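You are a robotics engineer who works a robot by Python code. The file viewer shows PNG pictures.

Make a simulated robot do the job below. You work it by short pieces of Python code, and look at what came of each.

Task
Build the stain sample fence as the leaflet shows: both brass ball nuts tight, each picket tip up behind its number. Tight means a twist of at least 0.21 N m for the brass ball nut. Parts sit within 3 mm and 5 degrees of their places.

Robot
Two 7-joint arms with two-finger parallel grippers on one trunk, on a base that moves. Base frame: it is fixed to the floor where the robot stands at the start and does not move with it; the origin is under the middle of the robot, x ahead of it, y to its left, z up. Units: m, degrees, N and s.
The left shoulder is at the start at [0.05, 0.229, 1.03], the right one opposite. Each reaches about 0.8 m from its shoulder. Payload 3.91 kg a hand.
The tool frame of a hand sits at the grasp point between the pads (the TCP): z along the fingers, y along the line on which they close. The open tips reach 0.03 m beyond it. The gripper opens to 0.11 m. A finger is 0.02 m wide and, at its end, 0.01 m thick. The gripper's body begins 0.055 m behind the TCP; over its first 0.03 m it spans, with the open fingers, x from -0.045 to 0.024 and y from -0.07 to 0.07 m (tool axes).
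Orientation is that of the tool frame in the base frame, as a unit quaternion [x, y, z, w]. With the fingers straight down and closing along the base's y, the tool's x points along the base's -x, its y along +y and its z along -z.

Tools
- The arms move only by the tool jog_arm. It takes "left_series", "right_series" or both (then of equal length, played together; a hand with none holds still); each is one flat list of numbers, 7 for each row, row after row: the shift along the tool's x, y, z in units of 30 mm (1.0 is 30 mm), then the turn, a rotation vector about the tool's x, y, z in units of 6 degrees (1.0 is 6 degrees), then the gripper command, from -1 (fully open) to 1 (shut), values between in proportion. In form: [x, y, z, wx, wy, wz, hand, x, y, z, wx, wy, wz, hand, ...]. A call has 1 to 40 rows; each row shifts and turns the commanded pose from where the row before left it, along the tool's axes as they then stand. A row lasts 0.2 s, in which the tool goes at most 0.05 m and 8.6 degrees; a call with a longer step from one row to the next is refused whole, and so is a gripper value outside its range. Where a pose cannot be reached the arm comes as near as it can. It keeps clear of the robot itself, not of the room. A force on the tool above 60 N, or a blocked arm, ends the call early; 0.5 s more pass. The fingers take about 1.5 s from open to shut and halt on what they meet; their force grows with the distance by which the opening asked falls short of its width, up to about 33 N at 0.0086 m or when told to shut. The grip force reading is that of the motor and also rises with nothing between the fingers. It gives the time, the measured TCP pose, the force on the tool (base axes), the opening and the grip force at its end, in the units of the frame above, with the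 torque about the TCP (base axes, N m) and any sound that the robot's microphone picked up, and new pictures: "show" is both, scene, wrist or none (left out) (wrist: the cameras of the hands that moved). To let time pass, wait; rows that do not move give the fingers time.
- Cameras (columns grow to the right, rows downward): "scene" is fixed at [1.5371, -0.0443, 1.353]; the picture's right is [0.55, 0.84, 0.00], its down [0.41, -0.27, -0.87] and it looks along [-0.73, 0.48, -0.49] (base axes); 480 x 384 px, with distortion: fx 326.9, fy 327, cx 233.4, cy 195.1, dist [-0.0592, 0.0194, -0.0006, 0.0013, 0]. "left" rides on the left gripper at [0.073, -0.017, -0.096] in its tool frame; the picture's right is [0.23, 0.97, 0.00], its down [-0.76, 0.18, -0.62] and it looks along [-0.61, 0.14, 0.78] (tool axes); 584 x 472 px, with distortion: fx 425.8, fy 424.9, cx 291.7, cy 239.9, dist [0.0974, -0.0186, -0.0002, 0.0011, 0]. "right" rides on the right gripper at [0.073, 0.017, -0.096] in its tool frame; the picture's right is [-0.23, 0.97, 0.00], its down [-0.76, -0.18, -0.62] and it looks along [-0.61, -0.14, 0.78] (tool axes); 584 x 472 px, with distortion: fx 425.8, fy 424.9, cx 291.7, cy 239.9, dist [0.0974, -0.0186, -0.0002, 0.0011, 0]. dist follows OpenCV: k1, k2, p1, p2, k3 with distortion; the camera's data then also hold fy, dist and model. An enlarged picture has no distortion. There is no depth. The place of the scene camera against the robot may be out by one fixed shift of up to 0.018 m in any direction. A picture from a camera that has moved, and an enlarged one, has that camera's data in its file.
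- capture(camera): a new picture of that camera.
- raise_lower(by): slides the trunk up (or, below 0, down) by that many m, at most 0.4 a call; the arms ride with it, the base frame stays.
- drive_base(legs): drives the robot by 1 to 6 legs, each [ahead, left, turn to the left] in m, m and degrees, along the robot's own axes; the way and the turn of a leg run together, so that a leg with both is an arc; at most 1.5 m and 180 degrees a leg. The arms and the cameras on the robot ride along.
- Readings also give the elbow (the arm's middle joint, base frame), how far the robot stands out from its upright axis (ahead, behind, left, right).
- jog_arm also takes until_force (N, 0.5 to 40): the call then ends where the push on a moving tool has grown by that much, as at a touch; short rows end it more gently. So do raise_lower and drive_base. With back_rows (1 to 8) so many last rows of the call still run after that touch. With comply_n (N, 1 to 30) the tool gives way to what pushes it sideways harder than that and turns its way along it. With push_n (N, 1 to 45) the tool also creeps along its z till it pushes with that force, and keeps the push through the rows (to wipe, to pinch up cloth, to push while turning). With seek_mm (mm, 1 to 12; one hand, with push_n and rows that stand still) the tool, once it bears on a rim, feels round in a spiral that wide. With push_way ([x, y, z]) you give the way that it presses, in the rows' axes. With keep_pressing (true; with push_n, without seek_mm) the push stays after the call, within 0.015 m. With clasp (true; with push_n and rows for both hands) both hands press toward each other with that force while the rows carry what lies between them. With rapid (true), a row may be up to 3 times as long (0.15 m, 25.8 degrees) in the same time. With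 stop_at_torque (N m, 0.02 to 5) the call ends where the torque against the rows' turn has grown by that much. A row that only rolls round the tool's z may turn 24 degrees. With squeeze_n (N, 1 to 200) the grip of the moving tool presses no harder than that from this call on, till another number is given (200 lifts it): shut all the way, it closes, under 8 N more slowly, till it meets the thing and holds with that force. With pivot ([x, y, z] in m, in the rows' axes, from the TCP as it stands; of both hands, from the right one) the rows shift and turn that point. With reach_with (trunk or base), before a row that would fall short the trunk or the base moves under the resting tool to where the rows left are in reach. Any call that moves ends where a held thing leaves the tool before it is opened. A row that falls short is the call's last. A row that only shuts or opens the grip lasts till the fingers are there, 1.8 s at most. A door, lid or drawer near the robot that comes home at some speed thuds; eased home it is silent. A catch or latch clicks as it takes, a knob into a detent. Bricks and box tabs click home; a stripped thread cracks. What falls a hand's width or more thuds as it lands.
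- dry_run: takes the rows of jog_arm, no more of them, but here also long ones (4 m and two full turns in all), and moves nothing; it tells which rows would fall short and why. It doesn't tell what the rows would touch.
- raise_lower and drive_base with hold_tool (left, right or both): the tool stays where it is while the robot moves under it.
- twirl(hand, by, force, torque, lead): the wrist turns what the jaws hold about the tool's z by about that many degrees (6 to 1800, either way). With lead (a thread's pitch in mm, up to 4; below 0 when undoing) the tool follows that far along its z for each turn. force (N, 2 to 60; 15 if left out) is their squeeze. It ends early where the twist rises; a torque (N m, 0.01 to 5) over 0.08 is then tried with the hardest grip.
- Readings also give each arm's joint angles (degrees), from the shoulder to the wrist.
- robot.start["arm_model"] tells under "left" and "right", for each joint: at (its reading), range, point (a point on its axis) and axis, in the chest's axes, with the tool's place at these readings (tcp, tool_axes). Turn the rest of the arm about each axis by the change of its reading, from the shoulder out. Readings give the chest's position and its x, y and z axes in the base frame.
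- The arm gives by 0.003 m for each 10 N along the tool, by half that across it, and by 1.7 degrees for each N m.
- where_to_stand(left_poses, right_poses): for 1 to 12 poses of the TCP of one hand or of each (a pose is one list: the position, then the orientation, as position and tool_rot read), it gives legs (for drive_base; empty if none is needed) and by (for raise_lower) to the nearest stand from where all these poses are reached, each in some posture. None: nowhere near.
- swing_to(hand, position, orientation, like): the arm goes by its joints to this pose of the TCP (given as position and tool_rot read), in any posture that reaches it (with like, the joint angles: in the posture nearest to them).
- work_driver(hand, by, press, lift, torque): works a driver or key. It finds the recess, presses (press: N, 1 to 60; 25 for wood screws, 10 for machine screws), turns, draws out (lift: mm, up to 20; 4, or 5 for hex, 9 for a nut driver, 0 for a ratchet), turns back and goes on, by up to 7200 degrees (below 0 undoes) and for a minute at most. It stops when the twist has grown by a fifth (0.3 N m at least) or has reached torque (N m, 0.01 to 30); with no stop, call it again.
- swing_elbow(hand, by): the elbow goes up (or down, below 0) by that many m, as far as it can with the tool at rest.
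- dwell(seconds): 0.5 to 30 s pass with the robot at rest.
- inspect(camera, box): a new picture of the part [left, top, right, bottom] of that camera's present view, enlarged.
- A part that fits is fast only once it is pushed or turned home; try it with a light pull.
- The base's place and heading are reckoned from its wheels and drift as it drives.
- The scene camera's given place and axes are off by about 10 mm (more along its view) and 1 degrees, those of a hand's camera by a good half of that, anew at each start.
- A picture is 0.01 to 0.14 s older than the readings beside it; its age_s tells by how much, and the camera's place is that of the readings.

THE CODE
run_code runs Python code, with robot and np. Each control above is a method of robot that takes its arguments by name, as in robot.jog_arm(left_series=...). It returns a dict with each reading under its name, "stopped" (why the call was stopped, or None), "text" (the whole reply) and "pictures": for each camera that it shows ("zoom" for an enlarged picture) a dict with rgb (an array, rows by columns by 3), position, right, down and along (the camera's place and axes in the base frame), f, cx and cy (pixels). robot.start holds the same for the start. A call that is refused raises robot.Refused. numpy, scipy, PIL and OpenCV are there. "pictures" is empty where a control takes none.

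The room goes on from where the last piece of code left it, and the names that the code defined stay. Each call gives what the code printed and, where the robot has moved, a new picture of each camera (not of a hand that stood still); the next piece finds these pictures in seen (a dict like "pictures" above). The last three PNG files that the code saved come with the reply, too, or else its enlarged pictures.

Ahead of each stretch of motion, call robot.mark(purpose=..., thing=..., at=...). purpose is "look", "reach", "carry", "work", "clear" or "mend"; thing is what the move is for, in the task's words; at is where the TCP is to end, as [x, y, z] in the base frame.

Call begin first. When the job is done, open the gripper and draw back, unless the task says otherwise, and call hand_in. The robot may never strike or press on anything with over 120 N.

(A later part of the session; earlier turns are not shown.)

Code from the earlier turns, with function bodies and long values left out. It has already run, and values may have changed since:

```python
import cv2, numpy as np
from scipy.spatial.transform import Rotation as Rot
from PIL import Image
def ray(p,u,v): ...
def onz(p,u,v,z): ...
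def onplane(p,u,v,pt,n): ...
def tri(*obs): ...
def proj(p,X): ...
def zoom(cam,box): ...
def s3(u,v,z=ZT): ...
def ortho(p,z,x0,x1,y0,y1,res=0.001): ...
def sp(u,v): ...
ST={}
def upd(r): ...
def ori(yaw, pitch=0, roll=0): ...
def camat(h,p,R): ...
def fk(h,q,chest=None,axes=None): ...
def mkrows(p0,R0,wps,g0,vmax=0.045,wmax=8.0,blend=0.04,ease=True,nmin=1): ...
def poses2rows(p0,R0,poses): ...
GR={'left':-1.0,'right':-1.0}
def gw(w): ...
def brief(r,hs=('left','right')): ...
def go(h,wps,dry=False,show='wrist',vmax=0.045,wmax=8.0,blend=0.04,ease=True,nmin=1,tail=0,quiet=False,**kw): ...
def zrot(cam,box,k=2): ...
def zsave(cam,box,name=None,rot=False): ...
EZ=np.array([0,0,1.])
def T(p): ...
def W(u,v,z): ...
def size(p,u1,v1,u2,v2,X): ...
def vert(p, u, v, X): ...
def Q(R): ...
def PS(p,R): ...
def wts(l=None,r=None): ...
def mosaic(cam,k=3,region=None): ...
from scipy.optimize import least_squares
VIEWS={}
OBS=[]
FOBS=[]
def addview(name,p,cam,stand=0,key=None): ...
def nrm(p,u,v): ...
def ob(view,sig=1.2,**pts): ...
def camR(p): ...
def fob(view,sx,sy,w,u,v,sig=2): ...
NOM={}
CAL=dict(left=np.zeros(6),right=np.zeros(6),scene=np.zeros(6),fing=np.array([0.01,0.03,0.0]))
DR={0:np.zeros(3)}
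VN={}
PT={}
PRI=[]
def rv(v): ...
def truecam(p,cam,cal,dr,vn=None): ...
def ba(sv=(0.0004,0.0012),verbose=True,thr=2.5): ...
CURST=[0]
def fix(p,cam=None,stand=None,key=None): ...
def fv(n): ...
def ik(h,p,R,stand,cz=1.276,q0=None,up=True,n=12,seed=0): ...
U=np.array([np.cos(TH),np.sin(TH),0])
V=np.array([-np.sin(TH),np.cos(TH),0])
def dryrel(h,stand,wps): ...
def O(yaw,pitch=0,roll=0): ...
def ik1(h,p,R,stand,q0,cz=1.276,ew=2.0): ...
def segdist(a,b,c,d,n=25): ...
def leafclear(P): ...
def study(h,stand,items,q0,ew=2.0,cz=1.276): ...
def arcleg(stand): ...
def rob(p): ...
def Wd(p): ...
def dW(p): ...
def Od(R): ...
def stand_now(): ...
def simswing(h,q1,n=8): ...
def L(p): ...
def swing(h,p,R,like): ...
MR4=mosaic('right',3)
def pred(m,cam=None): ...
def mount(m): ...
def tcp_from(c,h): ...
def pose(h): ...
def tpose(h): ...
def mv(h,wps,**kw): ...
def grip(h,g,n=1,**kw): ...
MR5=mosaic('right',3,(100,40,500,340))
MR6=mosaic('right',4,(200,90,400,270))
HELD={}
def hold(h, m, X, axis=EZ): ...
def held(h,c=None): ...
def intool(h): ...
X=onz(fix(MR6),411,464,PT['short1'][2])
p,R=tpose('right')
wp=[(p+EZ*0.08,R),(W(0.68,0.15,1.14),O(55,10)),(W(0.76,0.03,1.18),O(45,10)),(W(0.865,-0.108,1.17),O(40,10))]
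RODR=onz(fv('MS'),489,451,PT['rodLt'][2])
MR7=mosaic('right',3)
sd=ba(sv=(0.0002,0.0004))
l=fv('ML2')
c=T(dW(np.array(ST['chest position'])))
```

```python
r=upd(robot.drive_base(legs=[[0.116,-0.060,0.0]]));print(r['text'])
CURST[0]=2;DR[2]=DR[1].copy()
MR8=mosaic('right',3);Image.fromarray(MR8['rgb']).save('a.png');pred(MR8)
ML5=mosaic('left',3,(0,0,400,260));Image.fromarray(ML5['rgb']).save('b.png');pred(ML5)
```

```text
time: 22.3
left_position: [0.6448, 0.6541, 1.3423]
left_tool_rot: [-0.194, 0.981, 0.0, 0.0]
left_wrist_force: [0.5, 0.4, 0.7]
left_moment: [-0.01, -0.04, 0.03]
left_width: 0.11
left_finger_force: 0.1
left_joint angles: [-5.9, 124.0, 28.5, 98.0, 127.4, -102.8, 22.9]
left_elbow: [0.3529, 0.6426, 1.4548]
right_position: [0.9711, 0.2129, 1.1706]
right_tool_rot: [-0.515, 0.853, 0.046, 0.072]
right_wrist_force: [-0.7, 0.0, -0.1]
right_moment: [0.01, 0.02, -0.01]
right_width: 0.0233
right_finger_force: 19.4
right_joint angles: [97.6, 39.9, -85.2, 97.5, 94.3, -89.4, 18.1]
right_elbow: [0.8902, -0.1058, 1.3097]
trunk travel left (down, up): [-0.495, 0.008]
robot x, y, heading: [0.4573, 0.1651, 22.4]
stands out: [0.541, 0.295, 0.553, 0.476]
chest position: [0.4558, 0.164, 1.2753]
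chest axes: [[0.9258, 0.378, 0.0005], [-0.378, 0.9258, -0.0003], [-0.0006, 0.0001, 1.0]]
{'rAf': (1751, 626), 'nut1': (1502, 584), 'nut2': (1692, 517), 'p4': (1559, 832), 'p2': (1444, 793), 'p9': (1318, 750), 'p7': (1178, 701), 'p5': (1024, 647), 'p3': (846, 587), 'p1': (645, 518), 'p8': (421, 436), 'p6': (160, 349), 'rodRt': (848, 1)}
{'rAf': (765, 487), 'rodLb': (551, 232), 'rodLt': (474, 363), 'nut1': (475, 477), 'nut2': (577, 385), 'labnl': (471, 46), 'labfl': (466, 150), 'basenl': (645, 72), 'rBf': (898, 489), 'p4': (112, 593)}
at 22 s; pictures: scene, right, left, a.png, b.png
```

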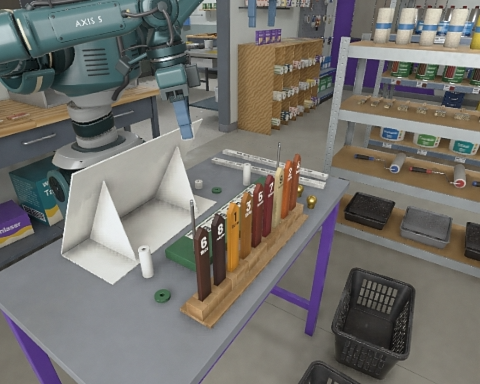

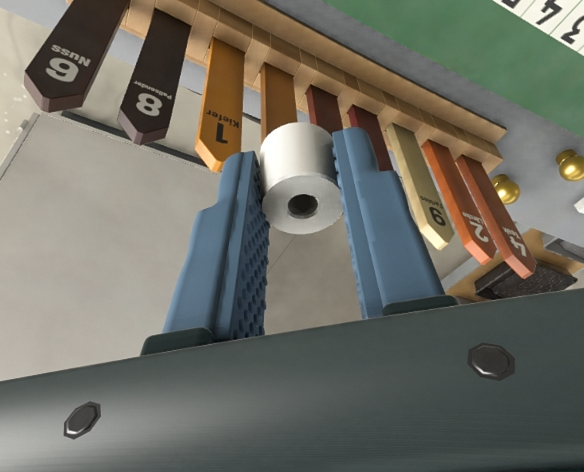

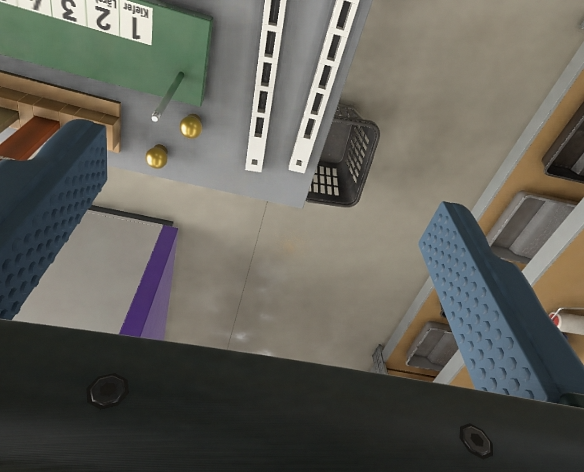

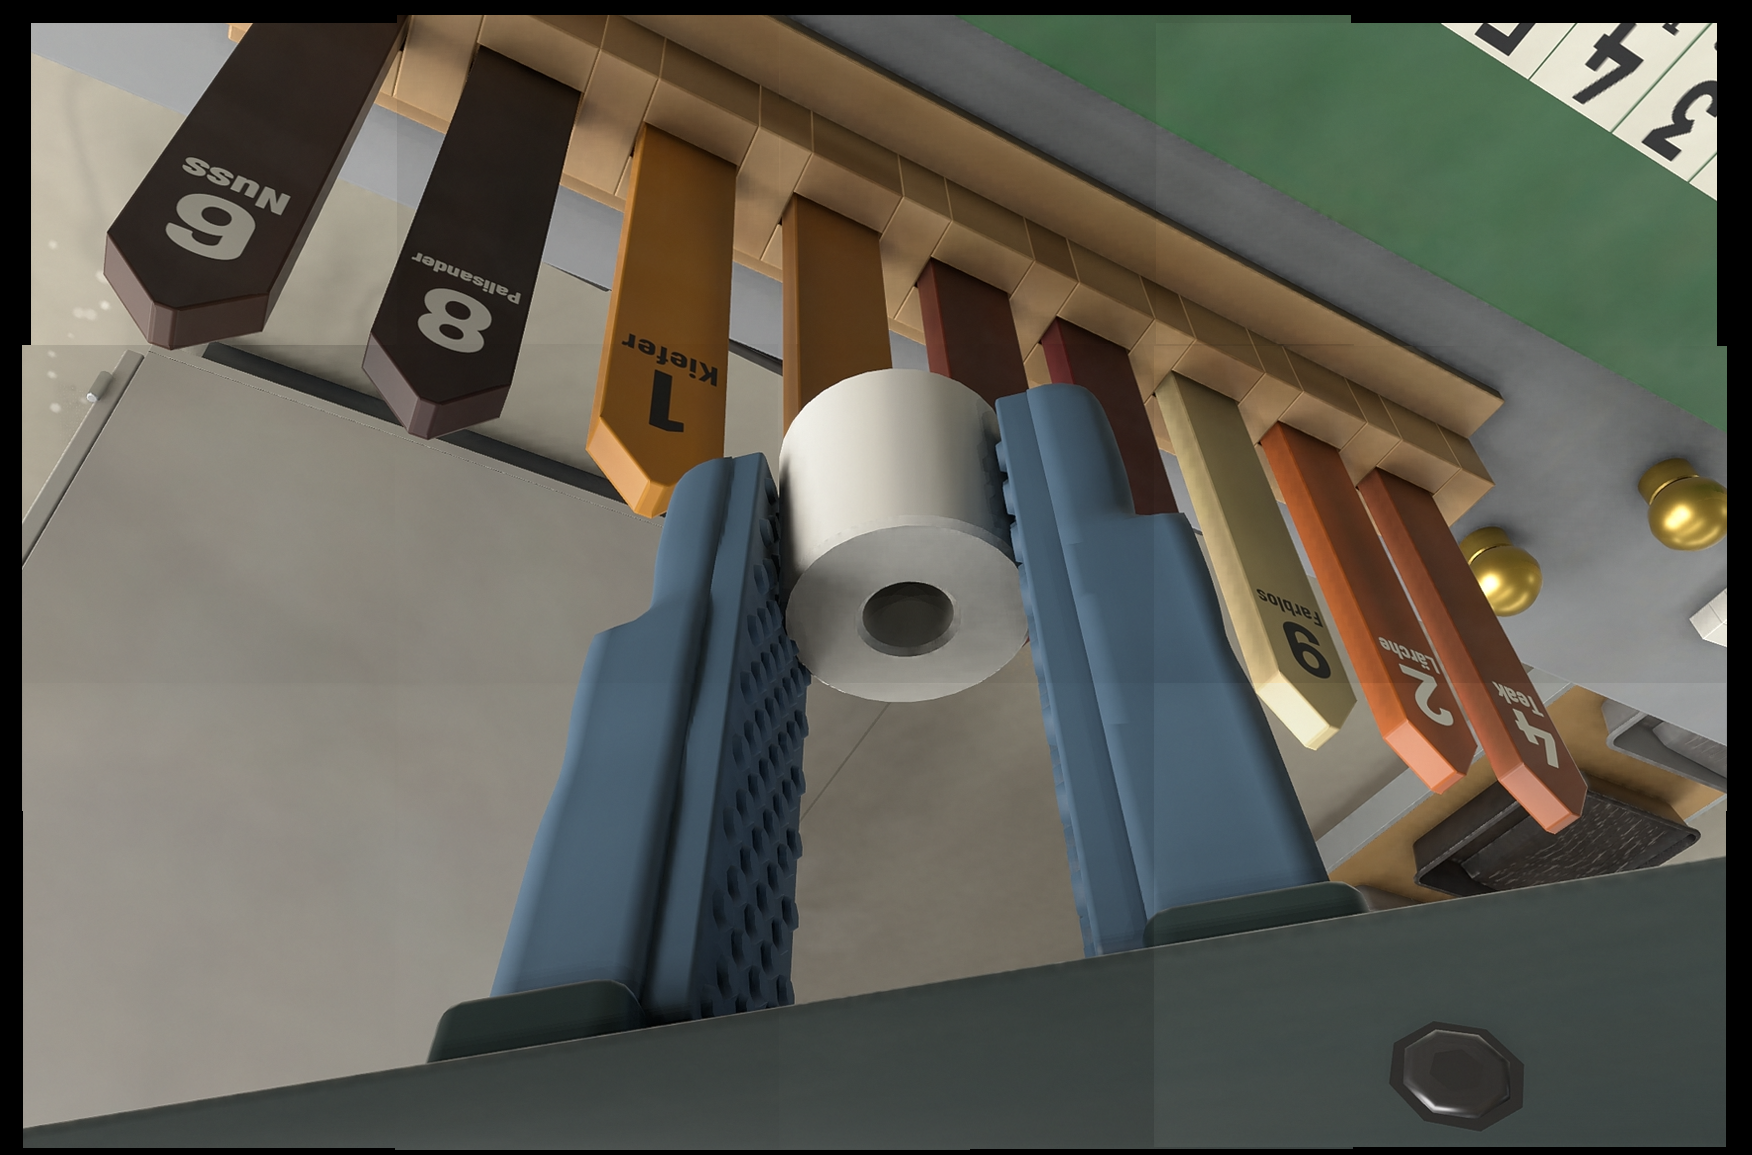

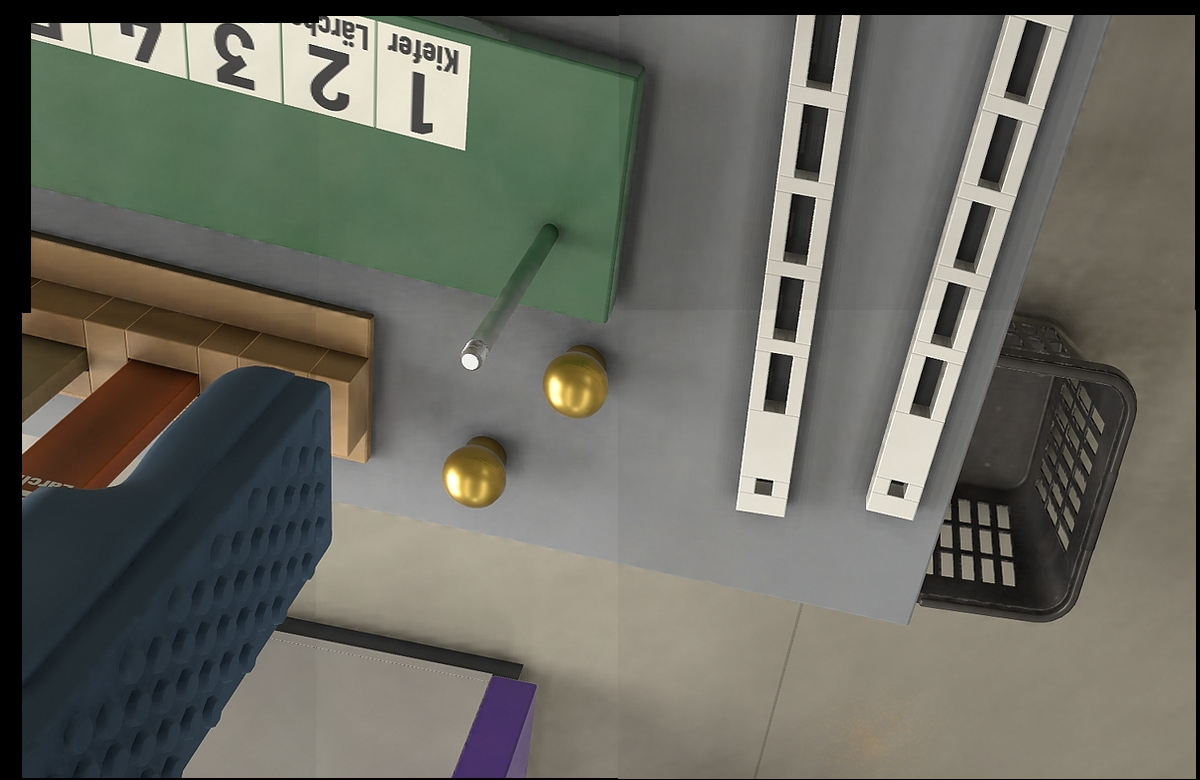

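```python
addview('MR8',MR8,'right',2,'r8');addview('ML5',ML5,'left',2,'l5')
ob('MR8',sig=1.5,p6=(163,326),p8=(423,419),p1=(647,501),p9=(1321,740),p2=(1447,784),p4=(1563,824));ob('MR8',sig=2,nut2=(1687,512),nut1=(1502,579))
ob('ML5',sig=1,rAf=(763.5,487),rBf=(897.5,489),rodLt=(471,361),nut1=(474,476),nut2=(575.5,385),labnl=(470.5,45),labfl=(466,150));ob('ML5',sig=2,rodLb=(550,231))
sd=ba(sv=(0.0002,0.0004))
for n in('short2','rodLt','rodRt'): print(n,T(PT[n]).round(4),(sd[n]*1000).round(1))
def alignR(R,a,b):
    v=R.apply(a);c=np.cross(v,b);s=np.linalg.norm(c)
    return Rot.from_rotvec(c/s*np.arctan2(s,v@b))*R if s>1e-9 else R
def place_pose(h,X,Rn):
    x,a=intool(h);R=alignR(Rn,a,EZ);return np.array(X)-R.apply(x),R
p,R=place_pose('right',PT['rodRt']+EZ*(0.024+0.016),O(45,10));print(T(p),T(tpose('right')[0]))
```

```text
rms 0.6593406142894287 finger [ 0.1 -0.1 -0.2  0.1 -0.4  0.6  0.2  0.2  0.8 -0.6  0.1 -0.2  0.2  1.6 -0.2 -0.5 -0.4 -1.5  0.1  0.4]
left [ 2.3 -2.1 -2. ] [ 0.39  0.91 -0.55] sd [0.3 0.8 1. ] [0.06 0.08 0.06]
right [-2.7  2.3  3.5] [-0.68 -0.03  0.51] sd [0.2 0.7 0.9] [0.07 0.06 0.05]
scene [-4.9 -6.3  8.7] [-0.55  0.75  0.53] sd [2.  1.7 2. ] [0.07 0.1  0.1 ]
fing [0.0095 0.0292 0.0011] drift {0: array([0., 0., 0.]), 1: array([0.2, 3.2, 1.4]), 2: array([2.1, 4.2, 7.4])}
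short2 [0.7466 0.1383 0.8463] [0.9 0.7 1.2]
rodLt [0.9828 0.2546 0.9964] [1.  0.9 1.2]
rodRt [ 0.9823 -0.1655  0.9965] [1.1 0.8 1.2]
[ 0.9797 -0.1683  1.0461] [ 0.9822 -0.1682  1.1712]
at 22 s; pictures: none, as the robot has not moved
```

```python
LOG=[]
def mvl(h,wps,**kw):
    p0,R0=tpose(h);r=mv(h,wps,**kw);p1,R1=tpose(h);LOG.append((h,p0,R0,wps[-1][0],wps[-1][1],p1,R1));return r
r=mvl('right',[(p,R)],vmax=0.04)
def around(cam,X,k=6,n=1):
    c=fix(robot.capture(camera=cam)['pictures'][cam],cam);u,v=proj(c,X)[0];Wd_,Ht=(480,384) if cam=='scene' else (584,472)
    w,hh=Wd_/k,Ht/k
    if n>1:
        w*=0.95*n;hh*=0.95*n;x0=np.clip(u-w/2,0,Wd_-w);y0=np.clip(v-hh/2,0,Ht-hh);return mosaic(cam,k,(int(x0),int(y0),int(x0+w),int(y0+hh)))
    x0=np.clip(u-w/2,0,Wd_-w);y0=np.clip(v-hh/2,0,Ht-hh)
    z=zoom(cam,[x0,y0,x0+w,y0+hh]);z['cam']=cam;z['st']=dict(ST);return z
def circ(X,r,a=EZ,n=48):
    e1=np.cross(a,[1,0,0.]);e1/=np.linalg.norm(e1);e2=np.cross(a,e1);t=np.linspace(0,2*np.pi,n,endpoint=False)
    return X+r*(np.outer(np.cos(t),e1)+np.outer(np.sin(t),e2))
def draw(m,name,sets,sc=2):
    f=fix(m);im=cv2.resize(m['rgb'],None,fx=sc,fy=sc,interpolation=cv2.INTER_CUBIC)
    for P,col in sets:
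        for u,v in proj(f,P): cv2.circle(im,(int(round(((u+.5)*sc-.5)*16)),int(round(((v+.5)*sc-.5)*16))),16,col,-1,cv2.LINE_AA,4)
    Image.fromarray(im).save(name)
def up(u,v,sc=2): return ((u+.5)/sc-.5,(v+.5)/sc-.5)
X,a=held('right');print('held-rod',(T(X)-T(PT['rodRt']))*1000,a)
A=around('right',PT['rodRt']+EZ*0.015,3);B=around('scene',PT['rodRt']+EZ*0.015,6)
sets=[(circ(X,.0052,a,16),(255,0,0)),(circ(X-a*.001,.013,a,24),(255,0,0)),(circ(X-a*.023,.013,a,24),(255,0,0)),(circ(PT['rodRt'],.0025,n=10),(0,0,255))]
draw(A,'a.png',sets);draw(B,'b.png',sets)
print(proj(fix(A),[PT['rodRt'],X])*2+.5,proj(fix(B),[PT['rodRt'],X])*2+.5)
```

```text
t 23.7 stopped: None
  right p [0.97, 0.2107, 1.0453] q [-0.549, 0.831, 0.047, 0.076] F [-0.4, -0.3, 0.2] M [0.01, 0.03, -0.01] w 0.0233 gf 19.2 
    J [85.2, 41.5, -91.5, 99.9, 82.8, -76.1, 14.3] el [0.8901, -0.1125, 1.2556]
  err [ 2.1046 -2.4676 -0.8994] [-0.0722 -0.1302 -0.0301]
held-rod [ 1.0454 -3.0966 39.0992] [-0.0023  0.0012  1.    ]
[[573.0072 315.5631]
 [557.4543 770.5198]] [[498.5258 460.3179]
 [477.102  276.9153]]
at 24 s; pictures: scene, right, a.png, b.png
```

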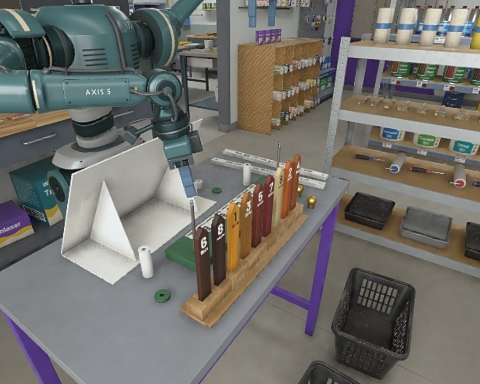

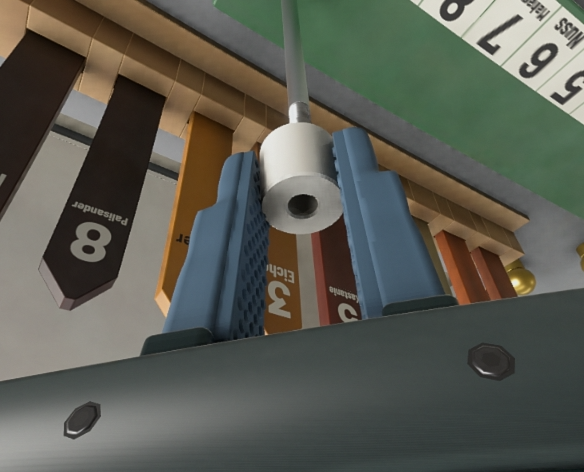

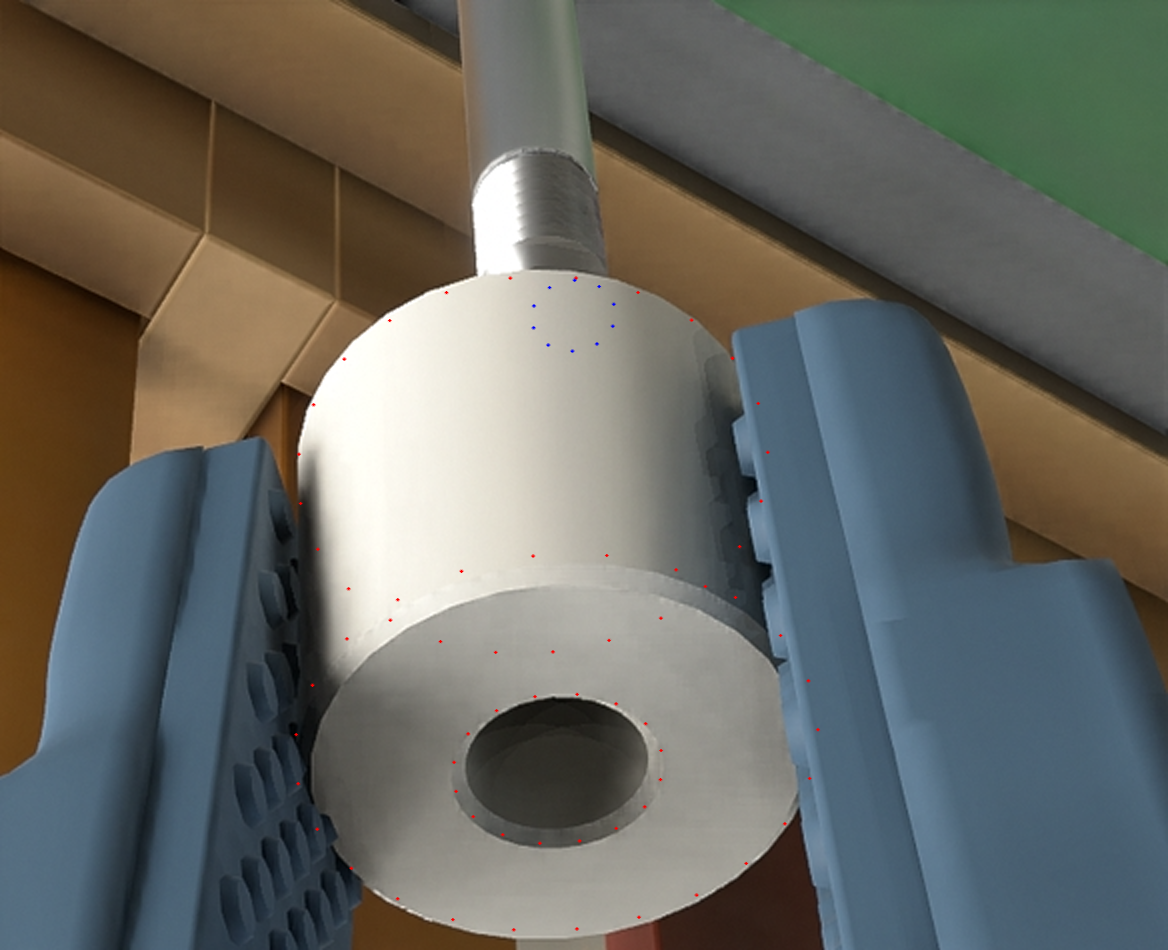

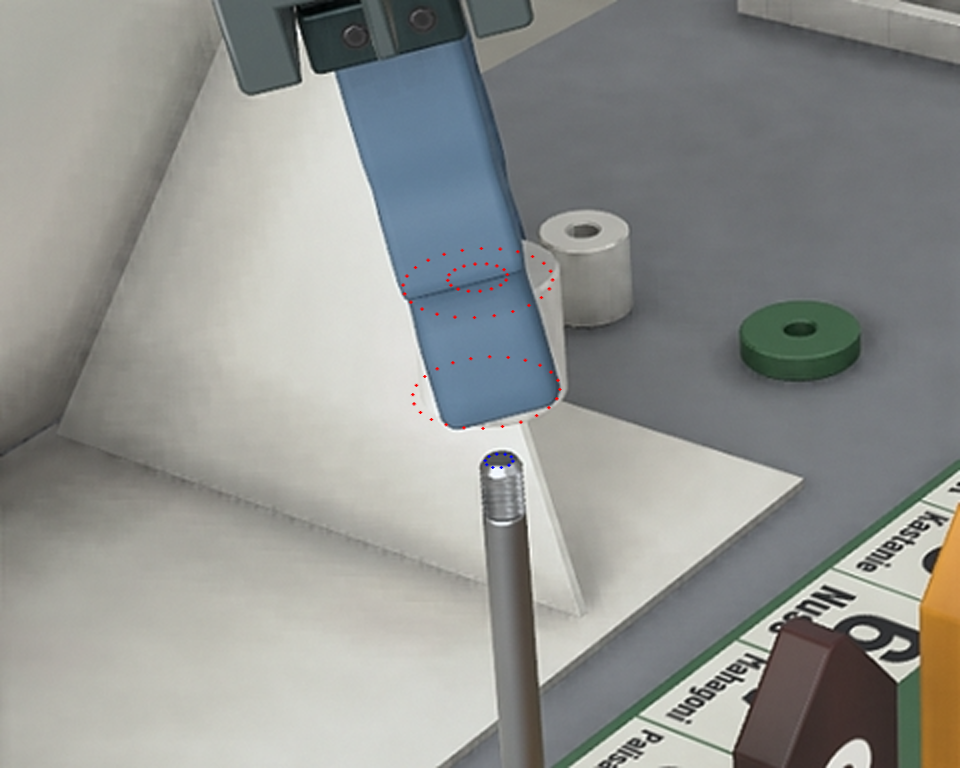

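```python
def Tm(p,R): M=np.eye(4);M[:3,:3]=R.as_matrix();M[:3,3]=p;return M
meas=[tcp_from(m,'right') for m in(MR4,MR5,MR6,MR7,MR8,A)]
errs=[([0.0144,0.8231,-1.4882],[0.2169,-0.2115,-0.2838]),([1.7919,-0.9568,2.9899],[-0.0277,0.2304,0.0337]),([2.1046,-2.4676,-0.8994],[-0.0722,-0.1302,-0.0301])]
def tg(m,e): return Tm(m[0]-np.array(e[0])/1000,Rot.from_rotvec(np.radians(e[1])).inv()*m[1])
def diff(M,C): return ((M[:3,3]-C[:3,3])*1000).round(2),np.degrees(Rot.from_matrix(M[:3,:3]@C[:3,:3].T).as_rotvec()).round(2)
d=np.array([0,0.0027,0.0013]);c=np.array([0.9,0.39,0])
cmd=Tm(rv([0,0,-0.0056])@(W(0.645,0.187,0.965)-c-[-0.0006,0.0011,0])+c,Rot.from_euler('z',-0.0056)*O(60,10));print('swing',diff(Tm(*meas[0]),cmd))
cmd=cmd@np.linalg.inv(Tm(*meas[0]))@tg(meas[1],errs[0]);print(diff(Tm(*meas[1]),cmd),diff(Tm(*meas[2]),cmd))
cmd=cmd@np.linalg.inv(Tm(*meas[2]))@tg(meas[3],errs[1]);print(diff(Tm(*meas[3]),cmd))
cmd=Tm(*meas[4])@np.linalg.inv(Tm(*meas[3]))@cmd
cmd=cmd@np.linalg.inv(Tm(*meas[4]))@tg(meas[5],errs[2]);print(diff(Tm(*meas[5]),cmd))
print(r['text'])
MR9=mosaic('right',3);Image.fromarray(MR9['rgb']).save('a.png');pred(MR9)
```

```text
swing (array([-1.03,  1.14, -0.  ]), array([-0.1 , -0.  ,  0.12]))
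(array([-1.04,  1.77, -1.51]), array([ 0.11, -0.21, -0.16])) (array([-1.05,  1.71, -1.48]), array([ 0.14, -0.22, -0.15]))
(array([-1.02, -0.83,  2.24]), array([ 0.11,  0.01, -0.12]))
(array([ 1.07, -3.05,  1.34]), array([ 0.04, -0.12, -0.15]))
time: 23.7
left_position: [0.6457, 0.655, 1.3424]
left_tool_rot: [-0.194, 0.981, 0.0, 0.0]
left_wrist_force: [1.0, 0.4, 0.6]
left_moment: [-0.03, 0.0, 0.0]
left_width: 0.11
left_finger_force: 0.0
left_joint angles: [-5.9, 123.9, 28.4, 98.1, 127.3, -102.8, 22.9]
left_elbow: [0.3565, 0.6448, 1.456]
right_position: [0.97, 0.2107, 1.0453]
right_tool_rot: [-0.549, 0.831, 0.047, 0.076]
right_wrist_force: [-0.4, -0.3, 0.2]
right_moment: [0.01, 0.03, -0.01]
right_width: 0.0233
right_finger_force: 19.2
right_joint angles: [85.2, 41.5, -91.5, 99.9, 82.8, -76.1, 14.3]
right_elbow: [0.8901, -0.1125, 1.2556]
right joints allow a turn about the tool's z of: [160.0, -180.0]
trunk travel left (down, up): [-0.495, 0.008]
robot x, y, heading: [0.4575, 0.1651, 22.4]
stands out: [0.541, 0.295, 0.553, 0.481]
chest position: [0.4574, 0.1646, 1.2753]
chest axes: [[0.9258, 0.378, 0.0001], [-0.378, 0.9258, 0.0], [-0.0001, 0.0, 1.0]]
{'nut1': (1544, 843), 'p5': (1057, 1117), 'p3': (829, 1067), 'p1': (555, 1001), 'p8': (223, 917), 'rodRt': (916, 391)}
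at 24 s; pictures: a.png
```

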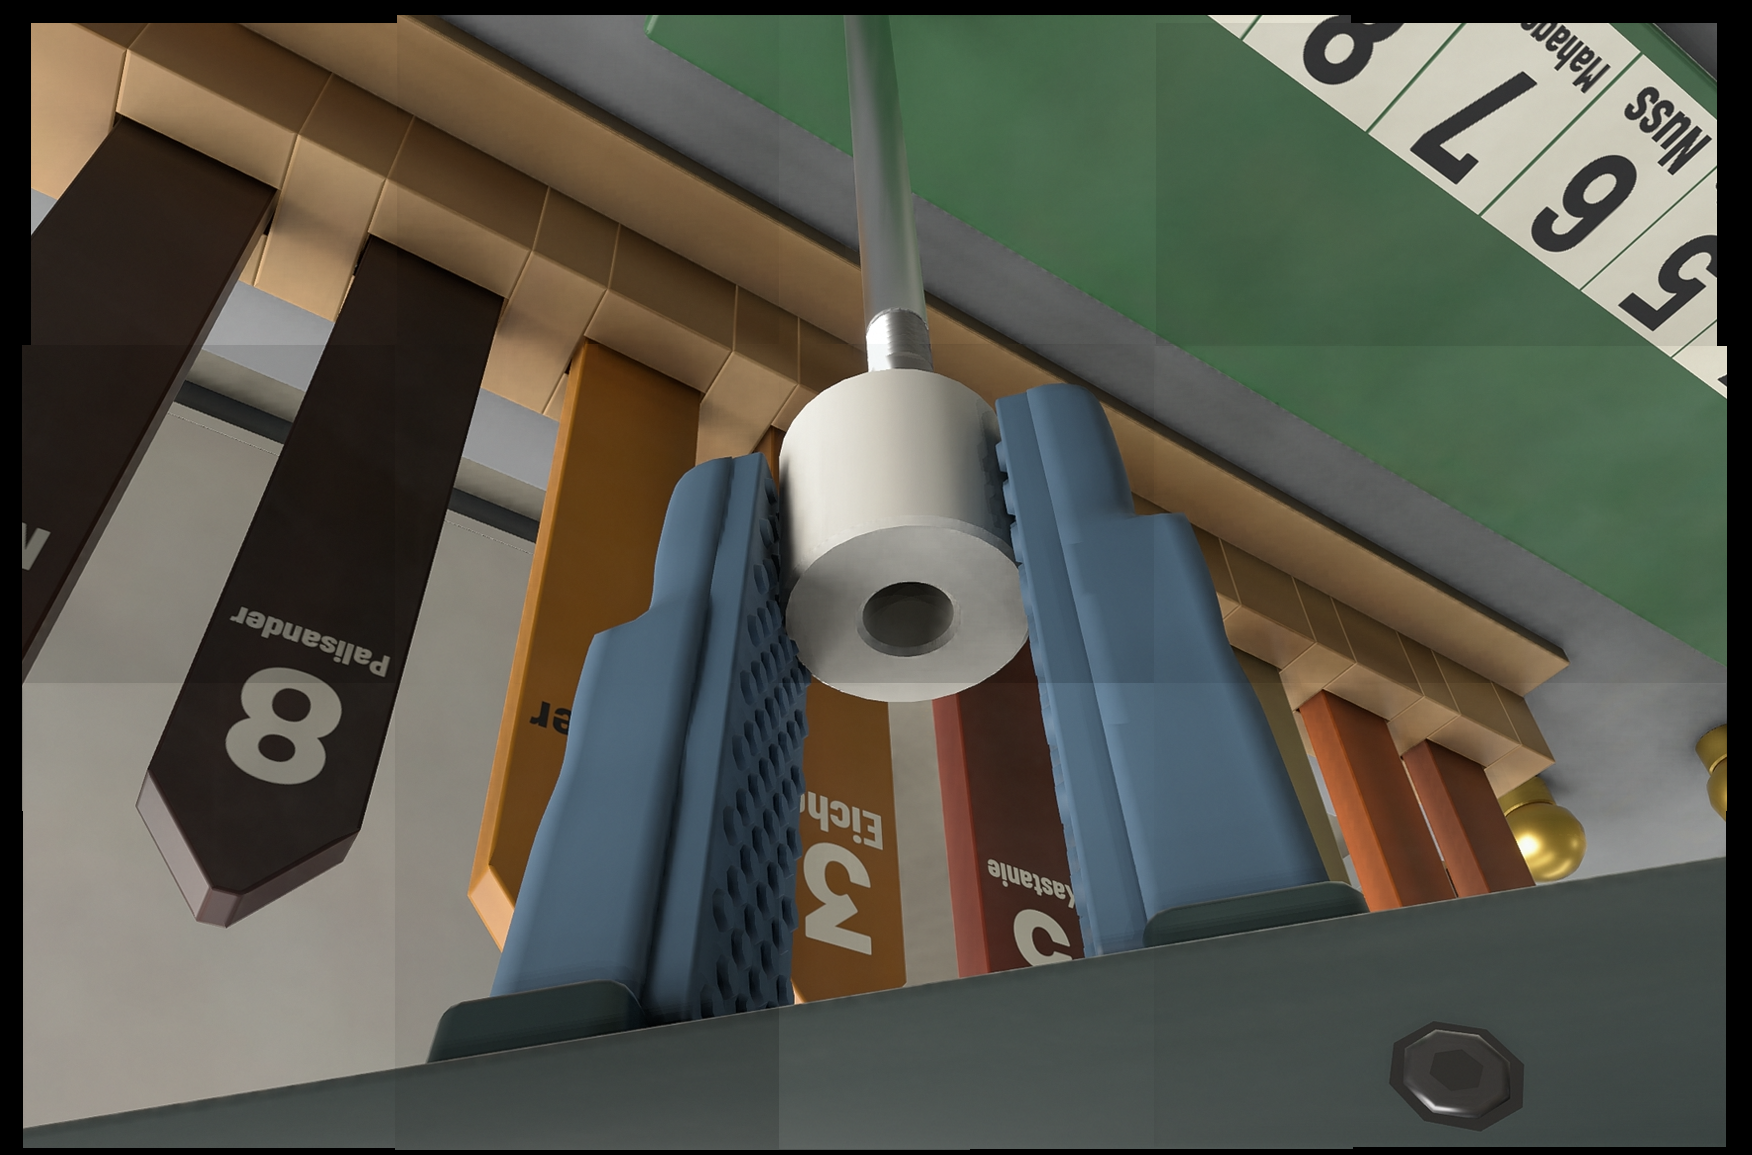

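```python
AXO=[]
def axob(view,name,*uvs,sig=1.0):
    p=VIEWS[view]['p']
    for u,v in uvs: AXO.append((view,name,nrm(p,u,v),sig/p['f']))
def ba(sv=(0.0006,0.0006),verbose=True,thr=2.5):
    cnt={}
    for v,n,_,_ in OBS: cnt.setdefault(n,set()).add(VIEWS[v]['key'])
    names=[n for n in cnt if len(cnt[n])>=2];obs=[o for o in OBS if o[1] in names]
    keys=sorted({VIEWS[o[0]]['key'] for o in obs+AXO if VIEWS[o[0]]['cam']!='scene'})
    stands=sorted({VIEWS[o[0]]['stand'] for o in obs}-{0})
    for n in names:
        if n not in PT:
            A=np.zeros((3,3));b=np.zeros(3)
            for v,m,xy,_ in obs:
                if m==n:
                    w=VIEWS[v];o,R=truecam(w['p'],w['cam'],CAL[w['cam']],DR.get(w['stand'],np.zeros(3)));d=R@np.append(xy,1);d/=np.linalg.norm(d);M=np.eye(3)-np.outer(d,d);A+=M;b+=M@o
            PT[n]=np.linalg.solve(A,b)
    x0=np.concatenate([CAL['left'],CAL['right'],CAL['scene'],CAL['fing']]+[DR.get(s,np.zeros(3)) for s in stands]+[VN.get(k,np.zeros(6)) for k in keys]+[PT[n] for n in names])
    vs=sorted({o[0] for o in obs+AXO});vi=np.array([vs.index(o[0]) for o in obs]);ni=np.array([names.index(o[1]) for o in obs]);xy=np.array([o[2] for o in obs]);sg=np.array([o[3] for o in obs])
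    avi=np.array([vs.index(o[0]) for o in AXO],int);ani=np.array([names.index(o[1]) for o in AXO],int);axy=np.array([np.append(o[2],1) for o in AXO]).reshape(-1,3);asg=np.array([o[3] for o in AXO])
    R0s=np.array([camR(VIEWS[v]['p']) for v in vs]);O0s=np.array([VIEWS[v]['p']['position'] for v in vs],float)
    ci=np.array([('left','right','scene').index(VIEWS[v]['cam']) for v in vs]);ki=np.array([keys.index(VIEWS[v]['key'])+1 if VIEWS[v]['cam']!='scene' else 0 for v in vs]);si=np.array([stands.index(VIEWS[v]['stand'])+1 if VIEWS[v]['cam']!='scene' and VIEWS[v]['stand'] else 0 for v in vs])
    ns,nk=len(stands),len(keys);cc=np.array([0.9,0.39,0])
    def unpack(x):
        return x[:18].reshape(3,6),x[18:21],x[21:21+3*ns].reshape(-1,3),x[21+3*ns:21+3*ns+6*nk].reshape(-1,6),x[21+3*ns+6*nk:].reshape(-1,3)
    def res(x):
        cal,fg,dr,vn,P=unpack(x);v_=np.vstack([np.zeros(6),vn])[ki];d_=np.vstack([np.zeros(3),dr])[si];c_=cal[ci]
        R=rv(v_[:,3:])@R0s;o=O0s+v_[:,:3]+np.einsum('nij,nj->ni',R,c_[:,:3]);R=R@rv(c_[:,3:])
        Rz=rv(d_*[0,0,1]);o=np.einsum('nij,nj->ni',Rz,o-cc)+cc+d_*[1,1,0];R=Rz@R
        c=np.einsum('nij,ni->nj',R[vi],P[ni]-o[vi]);r=[((c[:,:2]/c[:,2:]-xy)/sg[:,None]).ravel()]
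        if len(AXO):
            d=np.einsum('nij,nj->ni',R[avi],axy);nn=np.cross(P[ani]-o[avi],EZ);nn/=np.linalg.norm(nn,axis=1)[:,None];r.append((d*nn).sum(1)/asg)
        mc={h:(NOM[h][0]+NOM[h][1]@cal[i,:3],NOM[h][1]@rv(cal[i,3:])) for i,h in enumerate(('left','right'))}
        for cam,sx,sy,w,q,s in FOBS:
            o_,R_=mc[cam];c=R_.T@(np.array([sx*fg[0],sy*(w/2+fg[2]),fg[1]])-o_);r.append((c[:2]/c[2]-q)/s)
        r+=[(cal[:2]/np.array([.006]*3+[.012]*3)).ravel(),cal[2]/.02,(fg-[0.01,0.03,0])/[.001,.003,.001],(dr/[.02,.02,.03]).ravel(),(vn/np.array([sv[0]]*3+[sv[1]]*3)).ravel()]
        Pd=dict(zip(names,P))
        for f in PRI: r.append(np.atleast_1d(f(Pd)))
        return np.concatenate(r)
    s=least_squares(res,x0,loss='soft_l1',f_scale=2.0,x_scale=0.001,max_nfev=40)
    cal,fg,dr,vn,P=unpack(s.x);CAL.update(left=cal[0],right=cal[1],scene=cal[2],fing=fg);DR.update(dict(zip(stands,dr)));VN.update(dict(zip(keys,vn)));PT.update(dict(zip(names,P)))
    rr=s.fun[:2*len(obs)].reshape(-1,2);sd=np.sqrt(np.diag(np.linalg.pinv(s.jac.T@s.jac)))
    if verbose:
        print('rms %.2f cost %.1f'%(np.sqrt((rr**2).mean()),s.cost),'ax',s.fun[2*len(obs):2*len(obs)+len(AXO)].round(1)[-8:])
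        for o,e in zip(obs,rr):
            if np.abs(e).max()>thr: print('  big',o[0],o[1],e)
        for i,h in enumerate(('left','right','scene')): print(h,(CAL[h][:3]*1000).round(1),np.degrees(CAL[h][3:]).round(2),end=' | ')
        print('fing',CAL['fing'],'drift',{k:(v*1000).round(1).tolist() for k,v in DR.items()})
        print('VN',{k:(VN[k]*1000).round(1).tolist() for k in keys[-(99 if verbose==2 else 0):] if verbose==2})
    return dict(zip(names,sd[-3*len(names):].reshape(-1,3)))
addview('MR9',MR9,'right',2,'r9');addview('A9',A,'right',2,'r9')
ob('MR7',d98=(762,119),d87=(871,171),d76=(973,219),d65=(1068,264),d54=(1158,307),d43=(1241,347),d32=(1321,385),d21=(1396,420),basefr=(372,150))
ob('MR8',d54=(1529,79),d43=(1613,132),rkp=(1503,399),rkf=(1494,482))
ob('MR9',d98=(1243,41),d87=(1368,132),d76=(1481,215),d65=(1582,289),d54=(1672,357),rkp=(1568,661),rkf=(1555,762),p8=(219,908));ob('MR9',sig=3,basefr=(650,38),nut1=(1543,840))
ob('ML5',d21=(375,128),d32=(282,103),d43=(188,79),d54=(92,54),rkp=(373,320),rkf=(348,457))
ob('ML3',d21=(322,460),d32=(210,435),d43=(95,409))
ob('ML2',d21=(911,836),d32=(851,843),d43=(791,850),d54=(731,857))
ob('MS',sig=1.5,rkf=(1161,476))
axob('A9','rodRt',up(541.5,270),up(535,200),up(524,80),sig=1.0)
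sd=ba(sv=(0.001,0.0006),verbose=2)
for n in('short2','rodLt','rodRt'): print(n,T(PT[n]).round(4),(sd[n]*1000).round(1))
print(tcp_from(A,'right')[0],ST['right_position'])
```

```text
rms 4.37 cost 293.6 ax [0.1 0.1 0. ]
  big ML5 rkf [  2.6917 -59.1337]
  big MS rkf [-47.1828 -11.9859]
left [ 2.2 -1.9 -1.6] [ 0.48  0.93 -0.55] | right [-2.7  2.5  4.1] [-0.57 -0.02  0.55] | scene [-7.1 -5.1 11.8] [-0.5   0.83  0.52] | fing [0.0095 0.0293 0.0009] drift {0: [0.0, 0.0, 0.0], 1: [-0.4, 2.8, 1.3], 2: [0.1, 4.2, 3.2]}
VN {'l0': [-1.0, -0.1, -0.5, -0.0, 0.2, 0.1], 'l2': [0.8, 0.2, -0.7, 0.2, -0.1, -0.3], 'l3': [-0.3, 0.4, 0.5, 0.2, -0.2, 0.3], 'l5': [-0.3, -0.5, 0.2, -0.2, 0.1, -0.1], 'r1': [-0.4, 0.2, 0.2, 0.1, 0.0, 0.1], 'r2': [0.6, -0.3, 0.2, -0.3, -0.2, 0.0], 'r3': [0.3, -0.7, -0.1, -0.1, -0.0, -0.1], 'r4': [0.3, 0.3, 0.3, 0.1, 0.0, -0.0], 'r5': [0.1, -0.2, -0.2, -0.0, -0.0, -0.0], 'r7': [-0.4, 0.2, -1.3, 0.4, 0.3, -0.1], 'r8': [0.7, -0.0, 0.3, 0.0, -0.1, 0.2], 'r9': [-0.4, 0.5, 0.9, -0.3, -0.1, -0.2]}
short2 [0.7462 0.1385 0.8456] [1.2 1.1 1.7]
rodLt [0.9819 0.2546 0.9953] [1.4 1.3 1.7]
rodRt [ 0.9811 -0.1651  0.9954] [1.6 1.3 1.7]
[0.9686 0.2105 1.0452] [0.97, 0.2107, 1.0453]
at 24 s; pictures: none, as the robot has not moved
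```

```python
OBS[:]=[o for o in OBS if (o[0],o[1]) not in(('ML5','rkf'),('MS','rkf'))];del PT['rkf']
addview('B9',B,'scene',0,'s');ob('B9',sig=0.7,rodRt=up(500.5,460))
sd=ba(sv=(0.0006,0.0005),verbose=2)
def vplane(m,uv,off=0.0):
    # vertical plane through the camera and this pixel; off = shift of the plane to the picture's right (m)
    f=fix(m);o,d=ray(f,*uv);n=np.array([d[1],-d[0]]);n/=np.linalg.norm(n)
    if n@f['right'][:2]<0: n=-n
    return n,n@o[:2]+off
def xy2(*pl):
    return np.linalg.lstsq(np.array([p[0] for p in pl]),np.array([p[1] for p in pl]),rcond=None)[0]
def T2(d): return np.array([d[:2]@U[:2],d[:2]@V[:2]])
X,a=held('right');print('model offset',T2(X-PT['rodRt'])*1000,(X-PT['rodRt'])[2])
rod=xy2(vplane(A,up(541.5,270)),vplane(B,up(501,470)));prt=xy2(vplane(A,up(557.5,770)),vplane(B,up(566.5,390),-0.013))
print('two-view offset',T2(prt-rod)*1000)
def shift(h,d,dR=None,**kw):
    p,R=tpose(h);return mvl(h,[(p+np.array(d),R if dR is None else dR*R)],**kw)
r=shift('right',np.append(rod-prt,-0.011),vmax=0.008)
def look_rod(h,rn,r_out=0.013,ht=0.024,k=3,dz=0.012):
    X,a=held(h);print('model held-rod',((T(X-a*ht)-T(PT[rn]))*1000).round(2),'tilt',np.degrees(T2(a)).round(2))
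    A=around(h,PT[rn]+EZ*dz,k);B=around('scene',PT[rn]+EZ*dz,6)
    sets=[(circ(X,.0052,a,16),(255,0,0)),(circ(X-a*.001,r_out,a,24),(255,0,0)),(circ(X-a*(ht-.001),r_out,a,24),(255,0,0)),(circ(PT[rn],.0025,n=10),(0,0,255)),(circ(PT[rn]-EZ*.0135,.004,n=12),(0,0,255)),(circ(PT[rn]-EZ*.03,.004,n=12),(0,0,255))]
    draw(A,'a.png',sets);draw(B,'b.png',sets);return A,B
A,B=look_rod('right','rodRt')
```

```text
rms 0.58 cost 65.5 ax [0.1 0.1 0. ]
left [ 2.4 -1.7 -1.9] [ 0.48  0.87 -0.56] | right [-2.6  2.6  3.8] [-0.58 -0.04  0.55] | scene [-7.  -5.6 10.4] [-0.52  0.81  0.55] | fing [0.0095 0.029  0.001 ] drift {0: [0.0, 0.0, 0.0], 1: [-0.4, 2.8, 1.5], 2: [0.1, 4.0, 4.4]}
VN {'l0': [-0.8, -0.1, -0.4, -0.1, 0.3, 0.1], 'l2': [0.5, 0.2, -0.3, 0.2, -0.1, -0.2], 'l3': [-0.2, 0.4, 0.2, 0.2, -0.1, 0.3], 'l5': [-0.1, -0.3, 0.3, -0.2, -0.0, -0.2], 'r1': [-0.2, 0.1, 0.1, 0.1, 0.0, 0.1], 'r2': [0.5, -0.2, 0.1, -0.3, -0.2, -0.1], 'r3': [0.2, -0.4, -0.1, -0.1, -0.0, -0.1], 'r4': [0.3, 0.1, 0.2, 0.1, -0.0, -0.1], 'r5': [0.1, -0.3, -0.2, -0.0, -0.0, -0.0], 'r7': [-0.5, 0.2, -1.3, 0.1, 0.3, -0.0], 'r8': [0.6, -0.1, 0.3, -0.0, -0.0, 0.1], 'r9': [-0.4, 0.4, 0.9, 0.0, 0.0, -0.0]}
model offset [-0.0053 -2.5831] 0.039768618045608606
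two-view offset [ 0.7181 -1.3621]
t 24.5 stopped: None
  right p [0.9688, 0.2115, 1.0369] q [-0.549, 0.831, 0.047, 0.076] F [0.3, -0.1, 0.5] M [0.02, 0.0, -0.02] w 0.0233 gf 19.0 
    J [84.1, 41.0, -91.9, 99.5, 81.9, -75.2, 14.6] el [0.8876, -0.1139, 1.2502]
  err [1.3944 0.5946 1.5638] [ 0.1155  0.2112 -0.0888]
model held-rod [ 0.71 -1.15  6.33] tilt [ 0.16 -0.04]
at 24 s; pictures: scene, right, a.png, b.png
```

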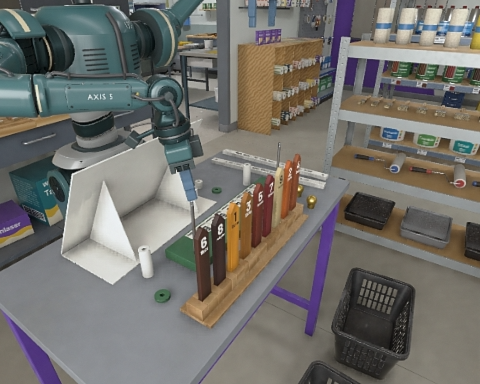

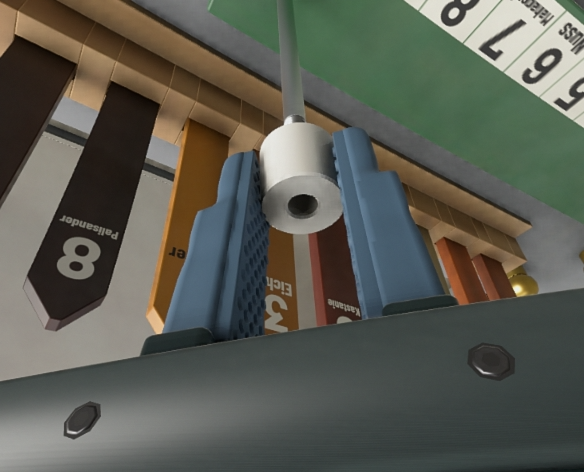

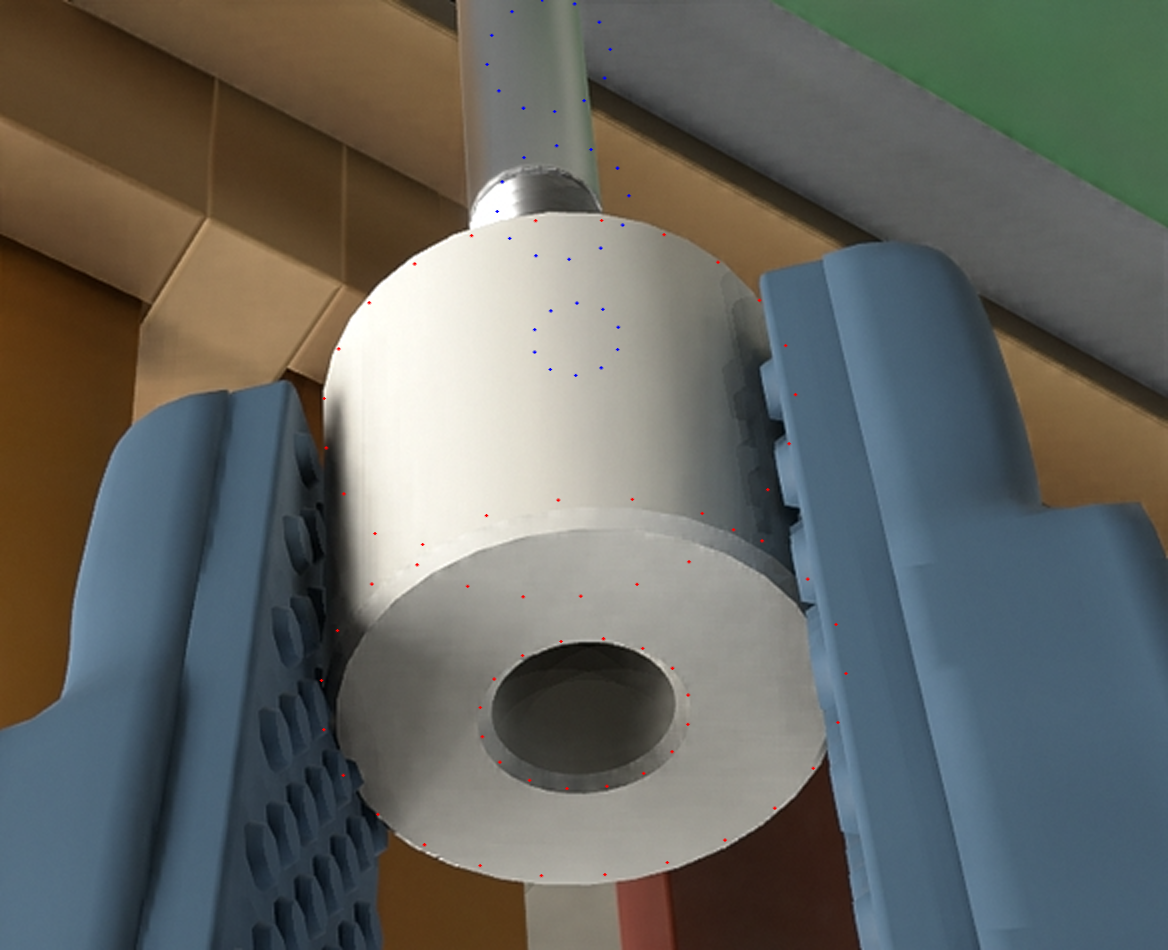

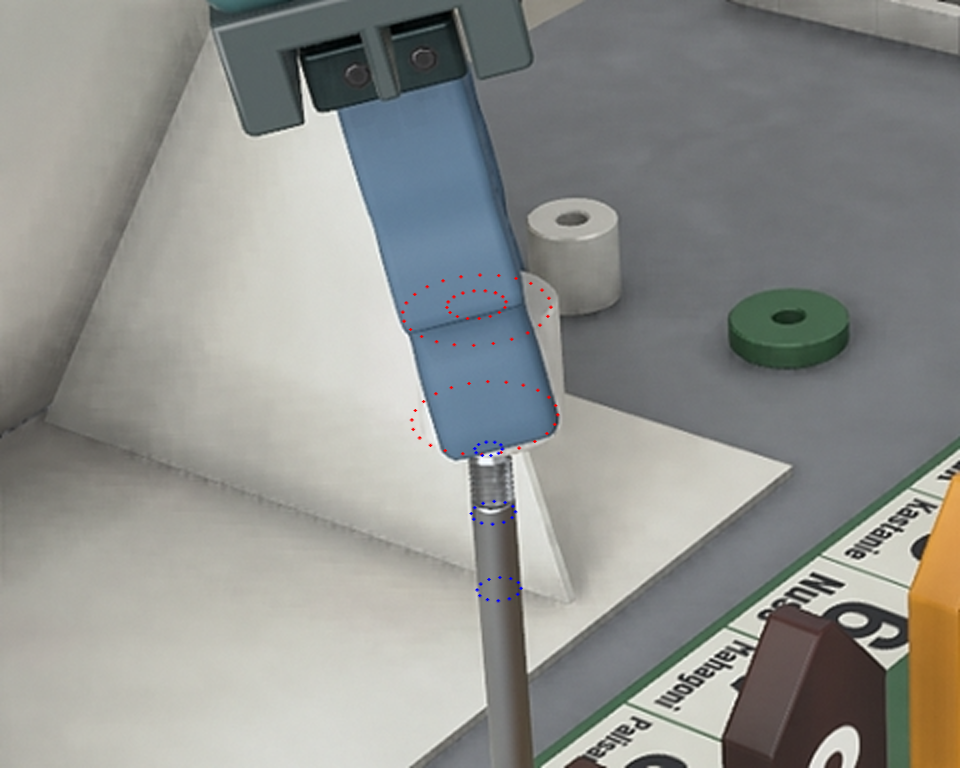

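```python
rod=xy2(vplane(A,up(534.5,190)),vplane(B,up(492,490)));prt=xy2(vplane(A,up(584,714)),vplane(B,up(564,400),-0.013))
print('two-view offset',T2(prt-rod)*1000)
print(T2(xy2(vplane(A,up(547,405)),vplane(B,up(564,400),-0.013))-rod)*1000)
X,a=held('right');print(proj(fix(A),[X-a*0.023])*2+.5)
```

```text
two-view offset [0.6448 0.7361]
[1.008  0.3141]
[[559.233  420.9457]]
at 24 s; pictures: none, as the robot has not moved
```

```python
def line(h,steps,g=None,show='wrist',**kw):
    """steps: list of true-world displacement vectors, one per row (no turn)"""
    p,R=tpose(h);g=GR[h] if g is None else g
    gs=g if hasattr(g,'__len__') else [g]*len(steps)
    rows=[list(R.inv().apply(np.array(s,float))/0.03)+[0,0,0,float(x)] for s,x in zip(steps,gs)]
    r=upd(robot.jog_arm(**{h+'_series':[float(x) for x in np.ravel(rows)]},show=show,**kw));GR[h]=gs[-1];brief(r,(h,))
    p1,R1=tpose(h);print('  moved',(T(p1-p)*1000).round(1),'asked',(T(np.sum(steps,0))*1000).round(1),'at',T(p1));
    ex=[l for l in r['text'].split('\n') if any(k in l for k in('sound','heard','seek','felt','thud','click'))]
    if ex: print(ex)
    return r
d=-(0.0007*U+0.0006*V)
r=line('right',[d-EZ*0.002]+[-EZ*0.003]*3+[-EZ*0.005]*4,until_force=6)
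A,B=look_rod('right','rodRt')
```

```text
t 26.4 stopped: None
  right p [0.9691, 0.2116, 1.0047] q [-0.55, 0.831, 0.047, 0.075] F [0.5, 0.2, -0.2] M [0.0, 0.01, -0.01] w 0.0233 gf 18.8 
    J [80.9, 40.6, -93.1, 98.5, 78.9, -72.3, 14.6] el [0.8857, -0.1081, 1.2365]
  moved [ -2.5   0.5 -31.8] asked [ -0.7  -0.6 -31. ] at [ 0.9765 -0.169   1.004 ]
model held-rod [ -1.78  -0.78 -25.44] tilt [0.17 0.13]
at 26 s; pictures: scene, right, a.png, b.png
```

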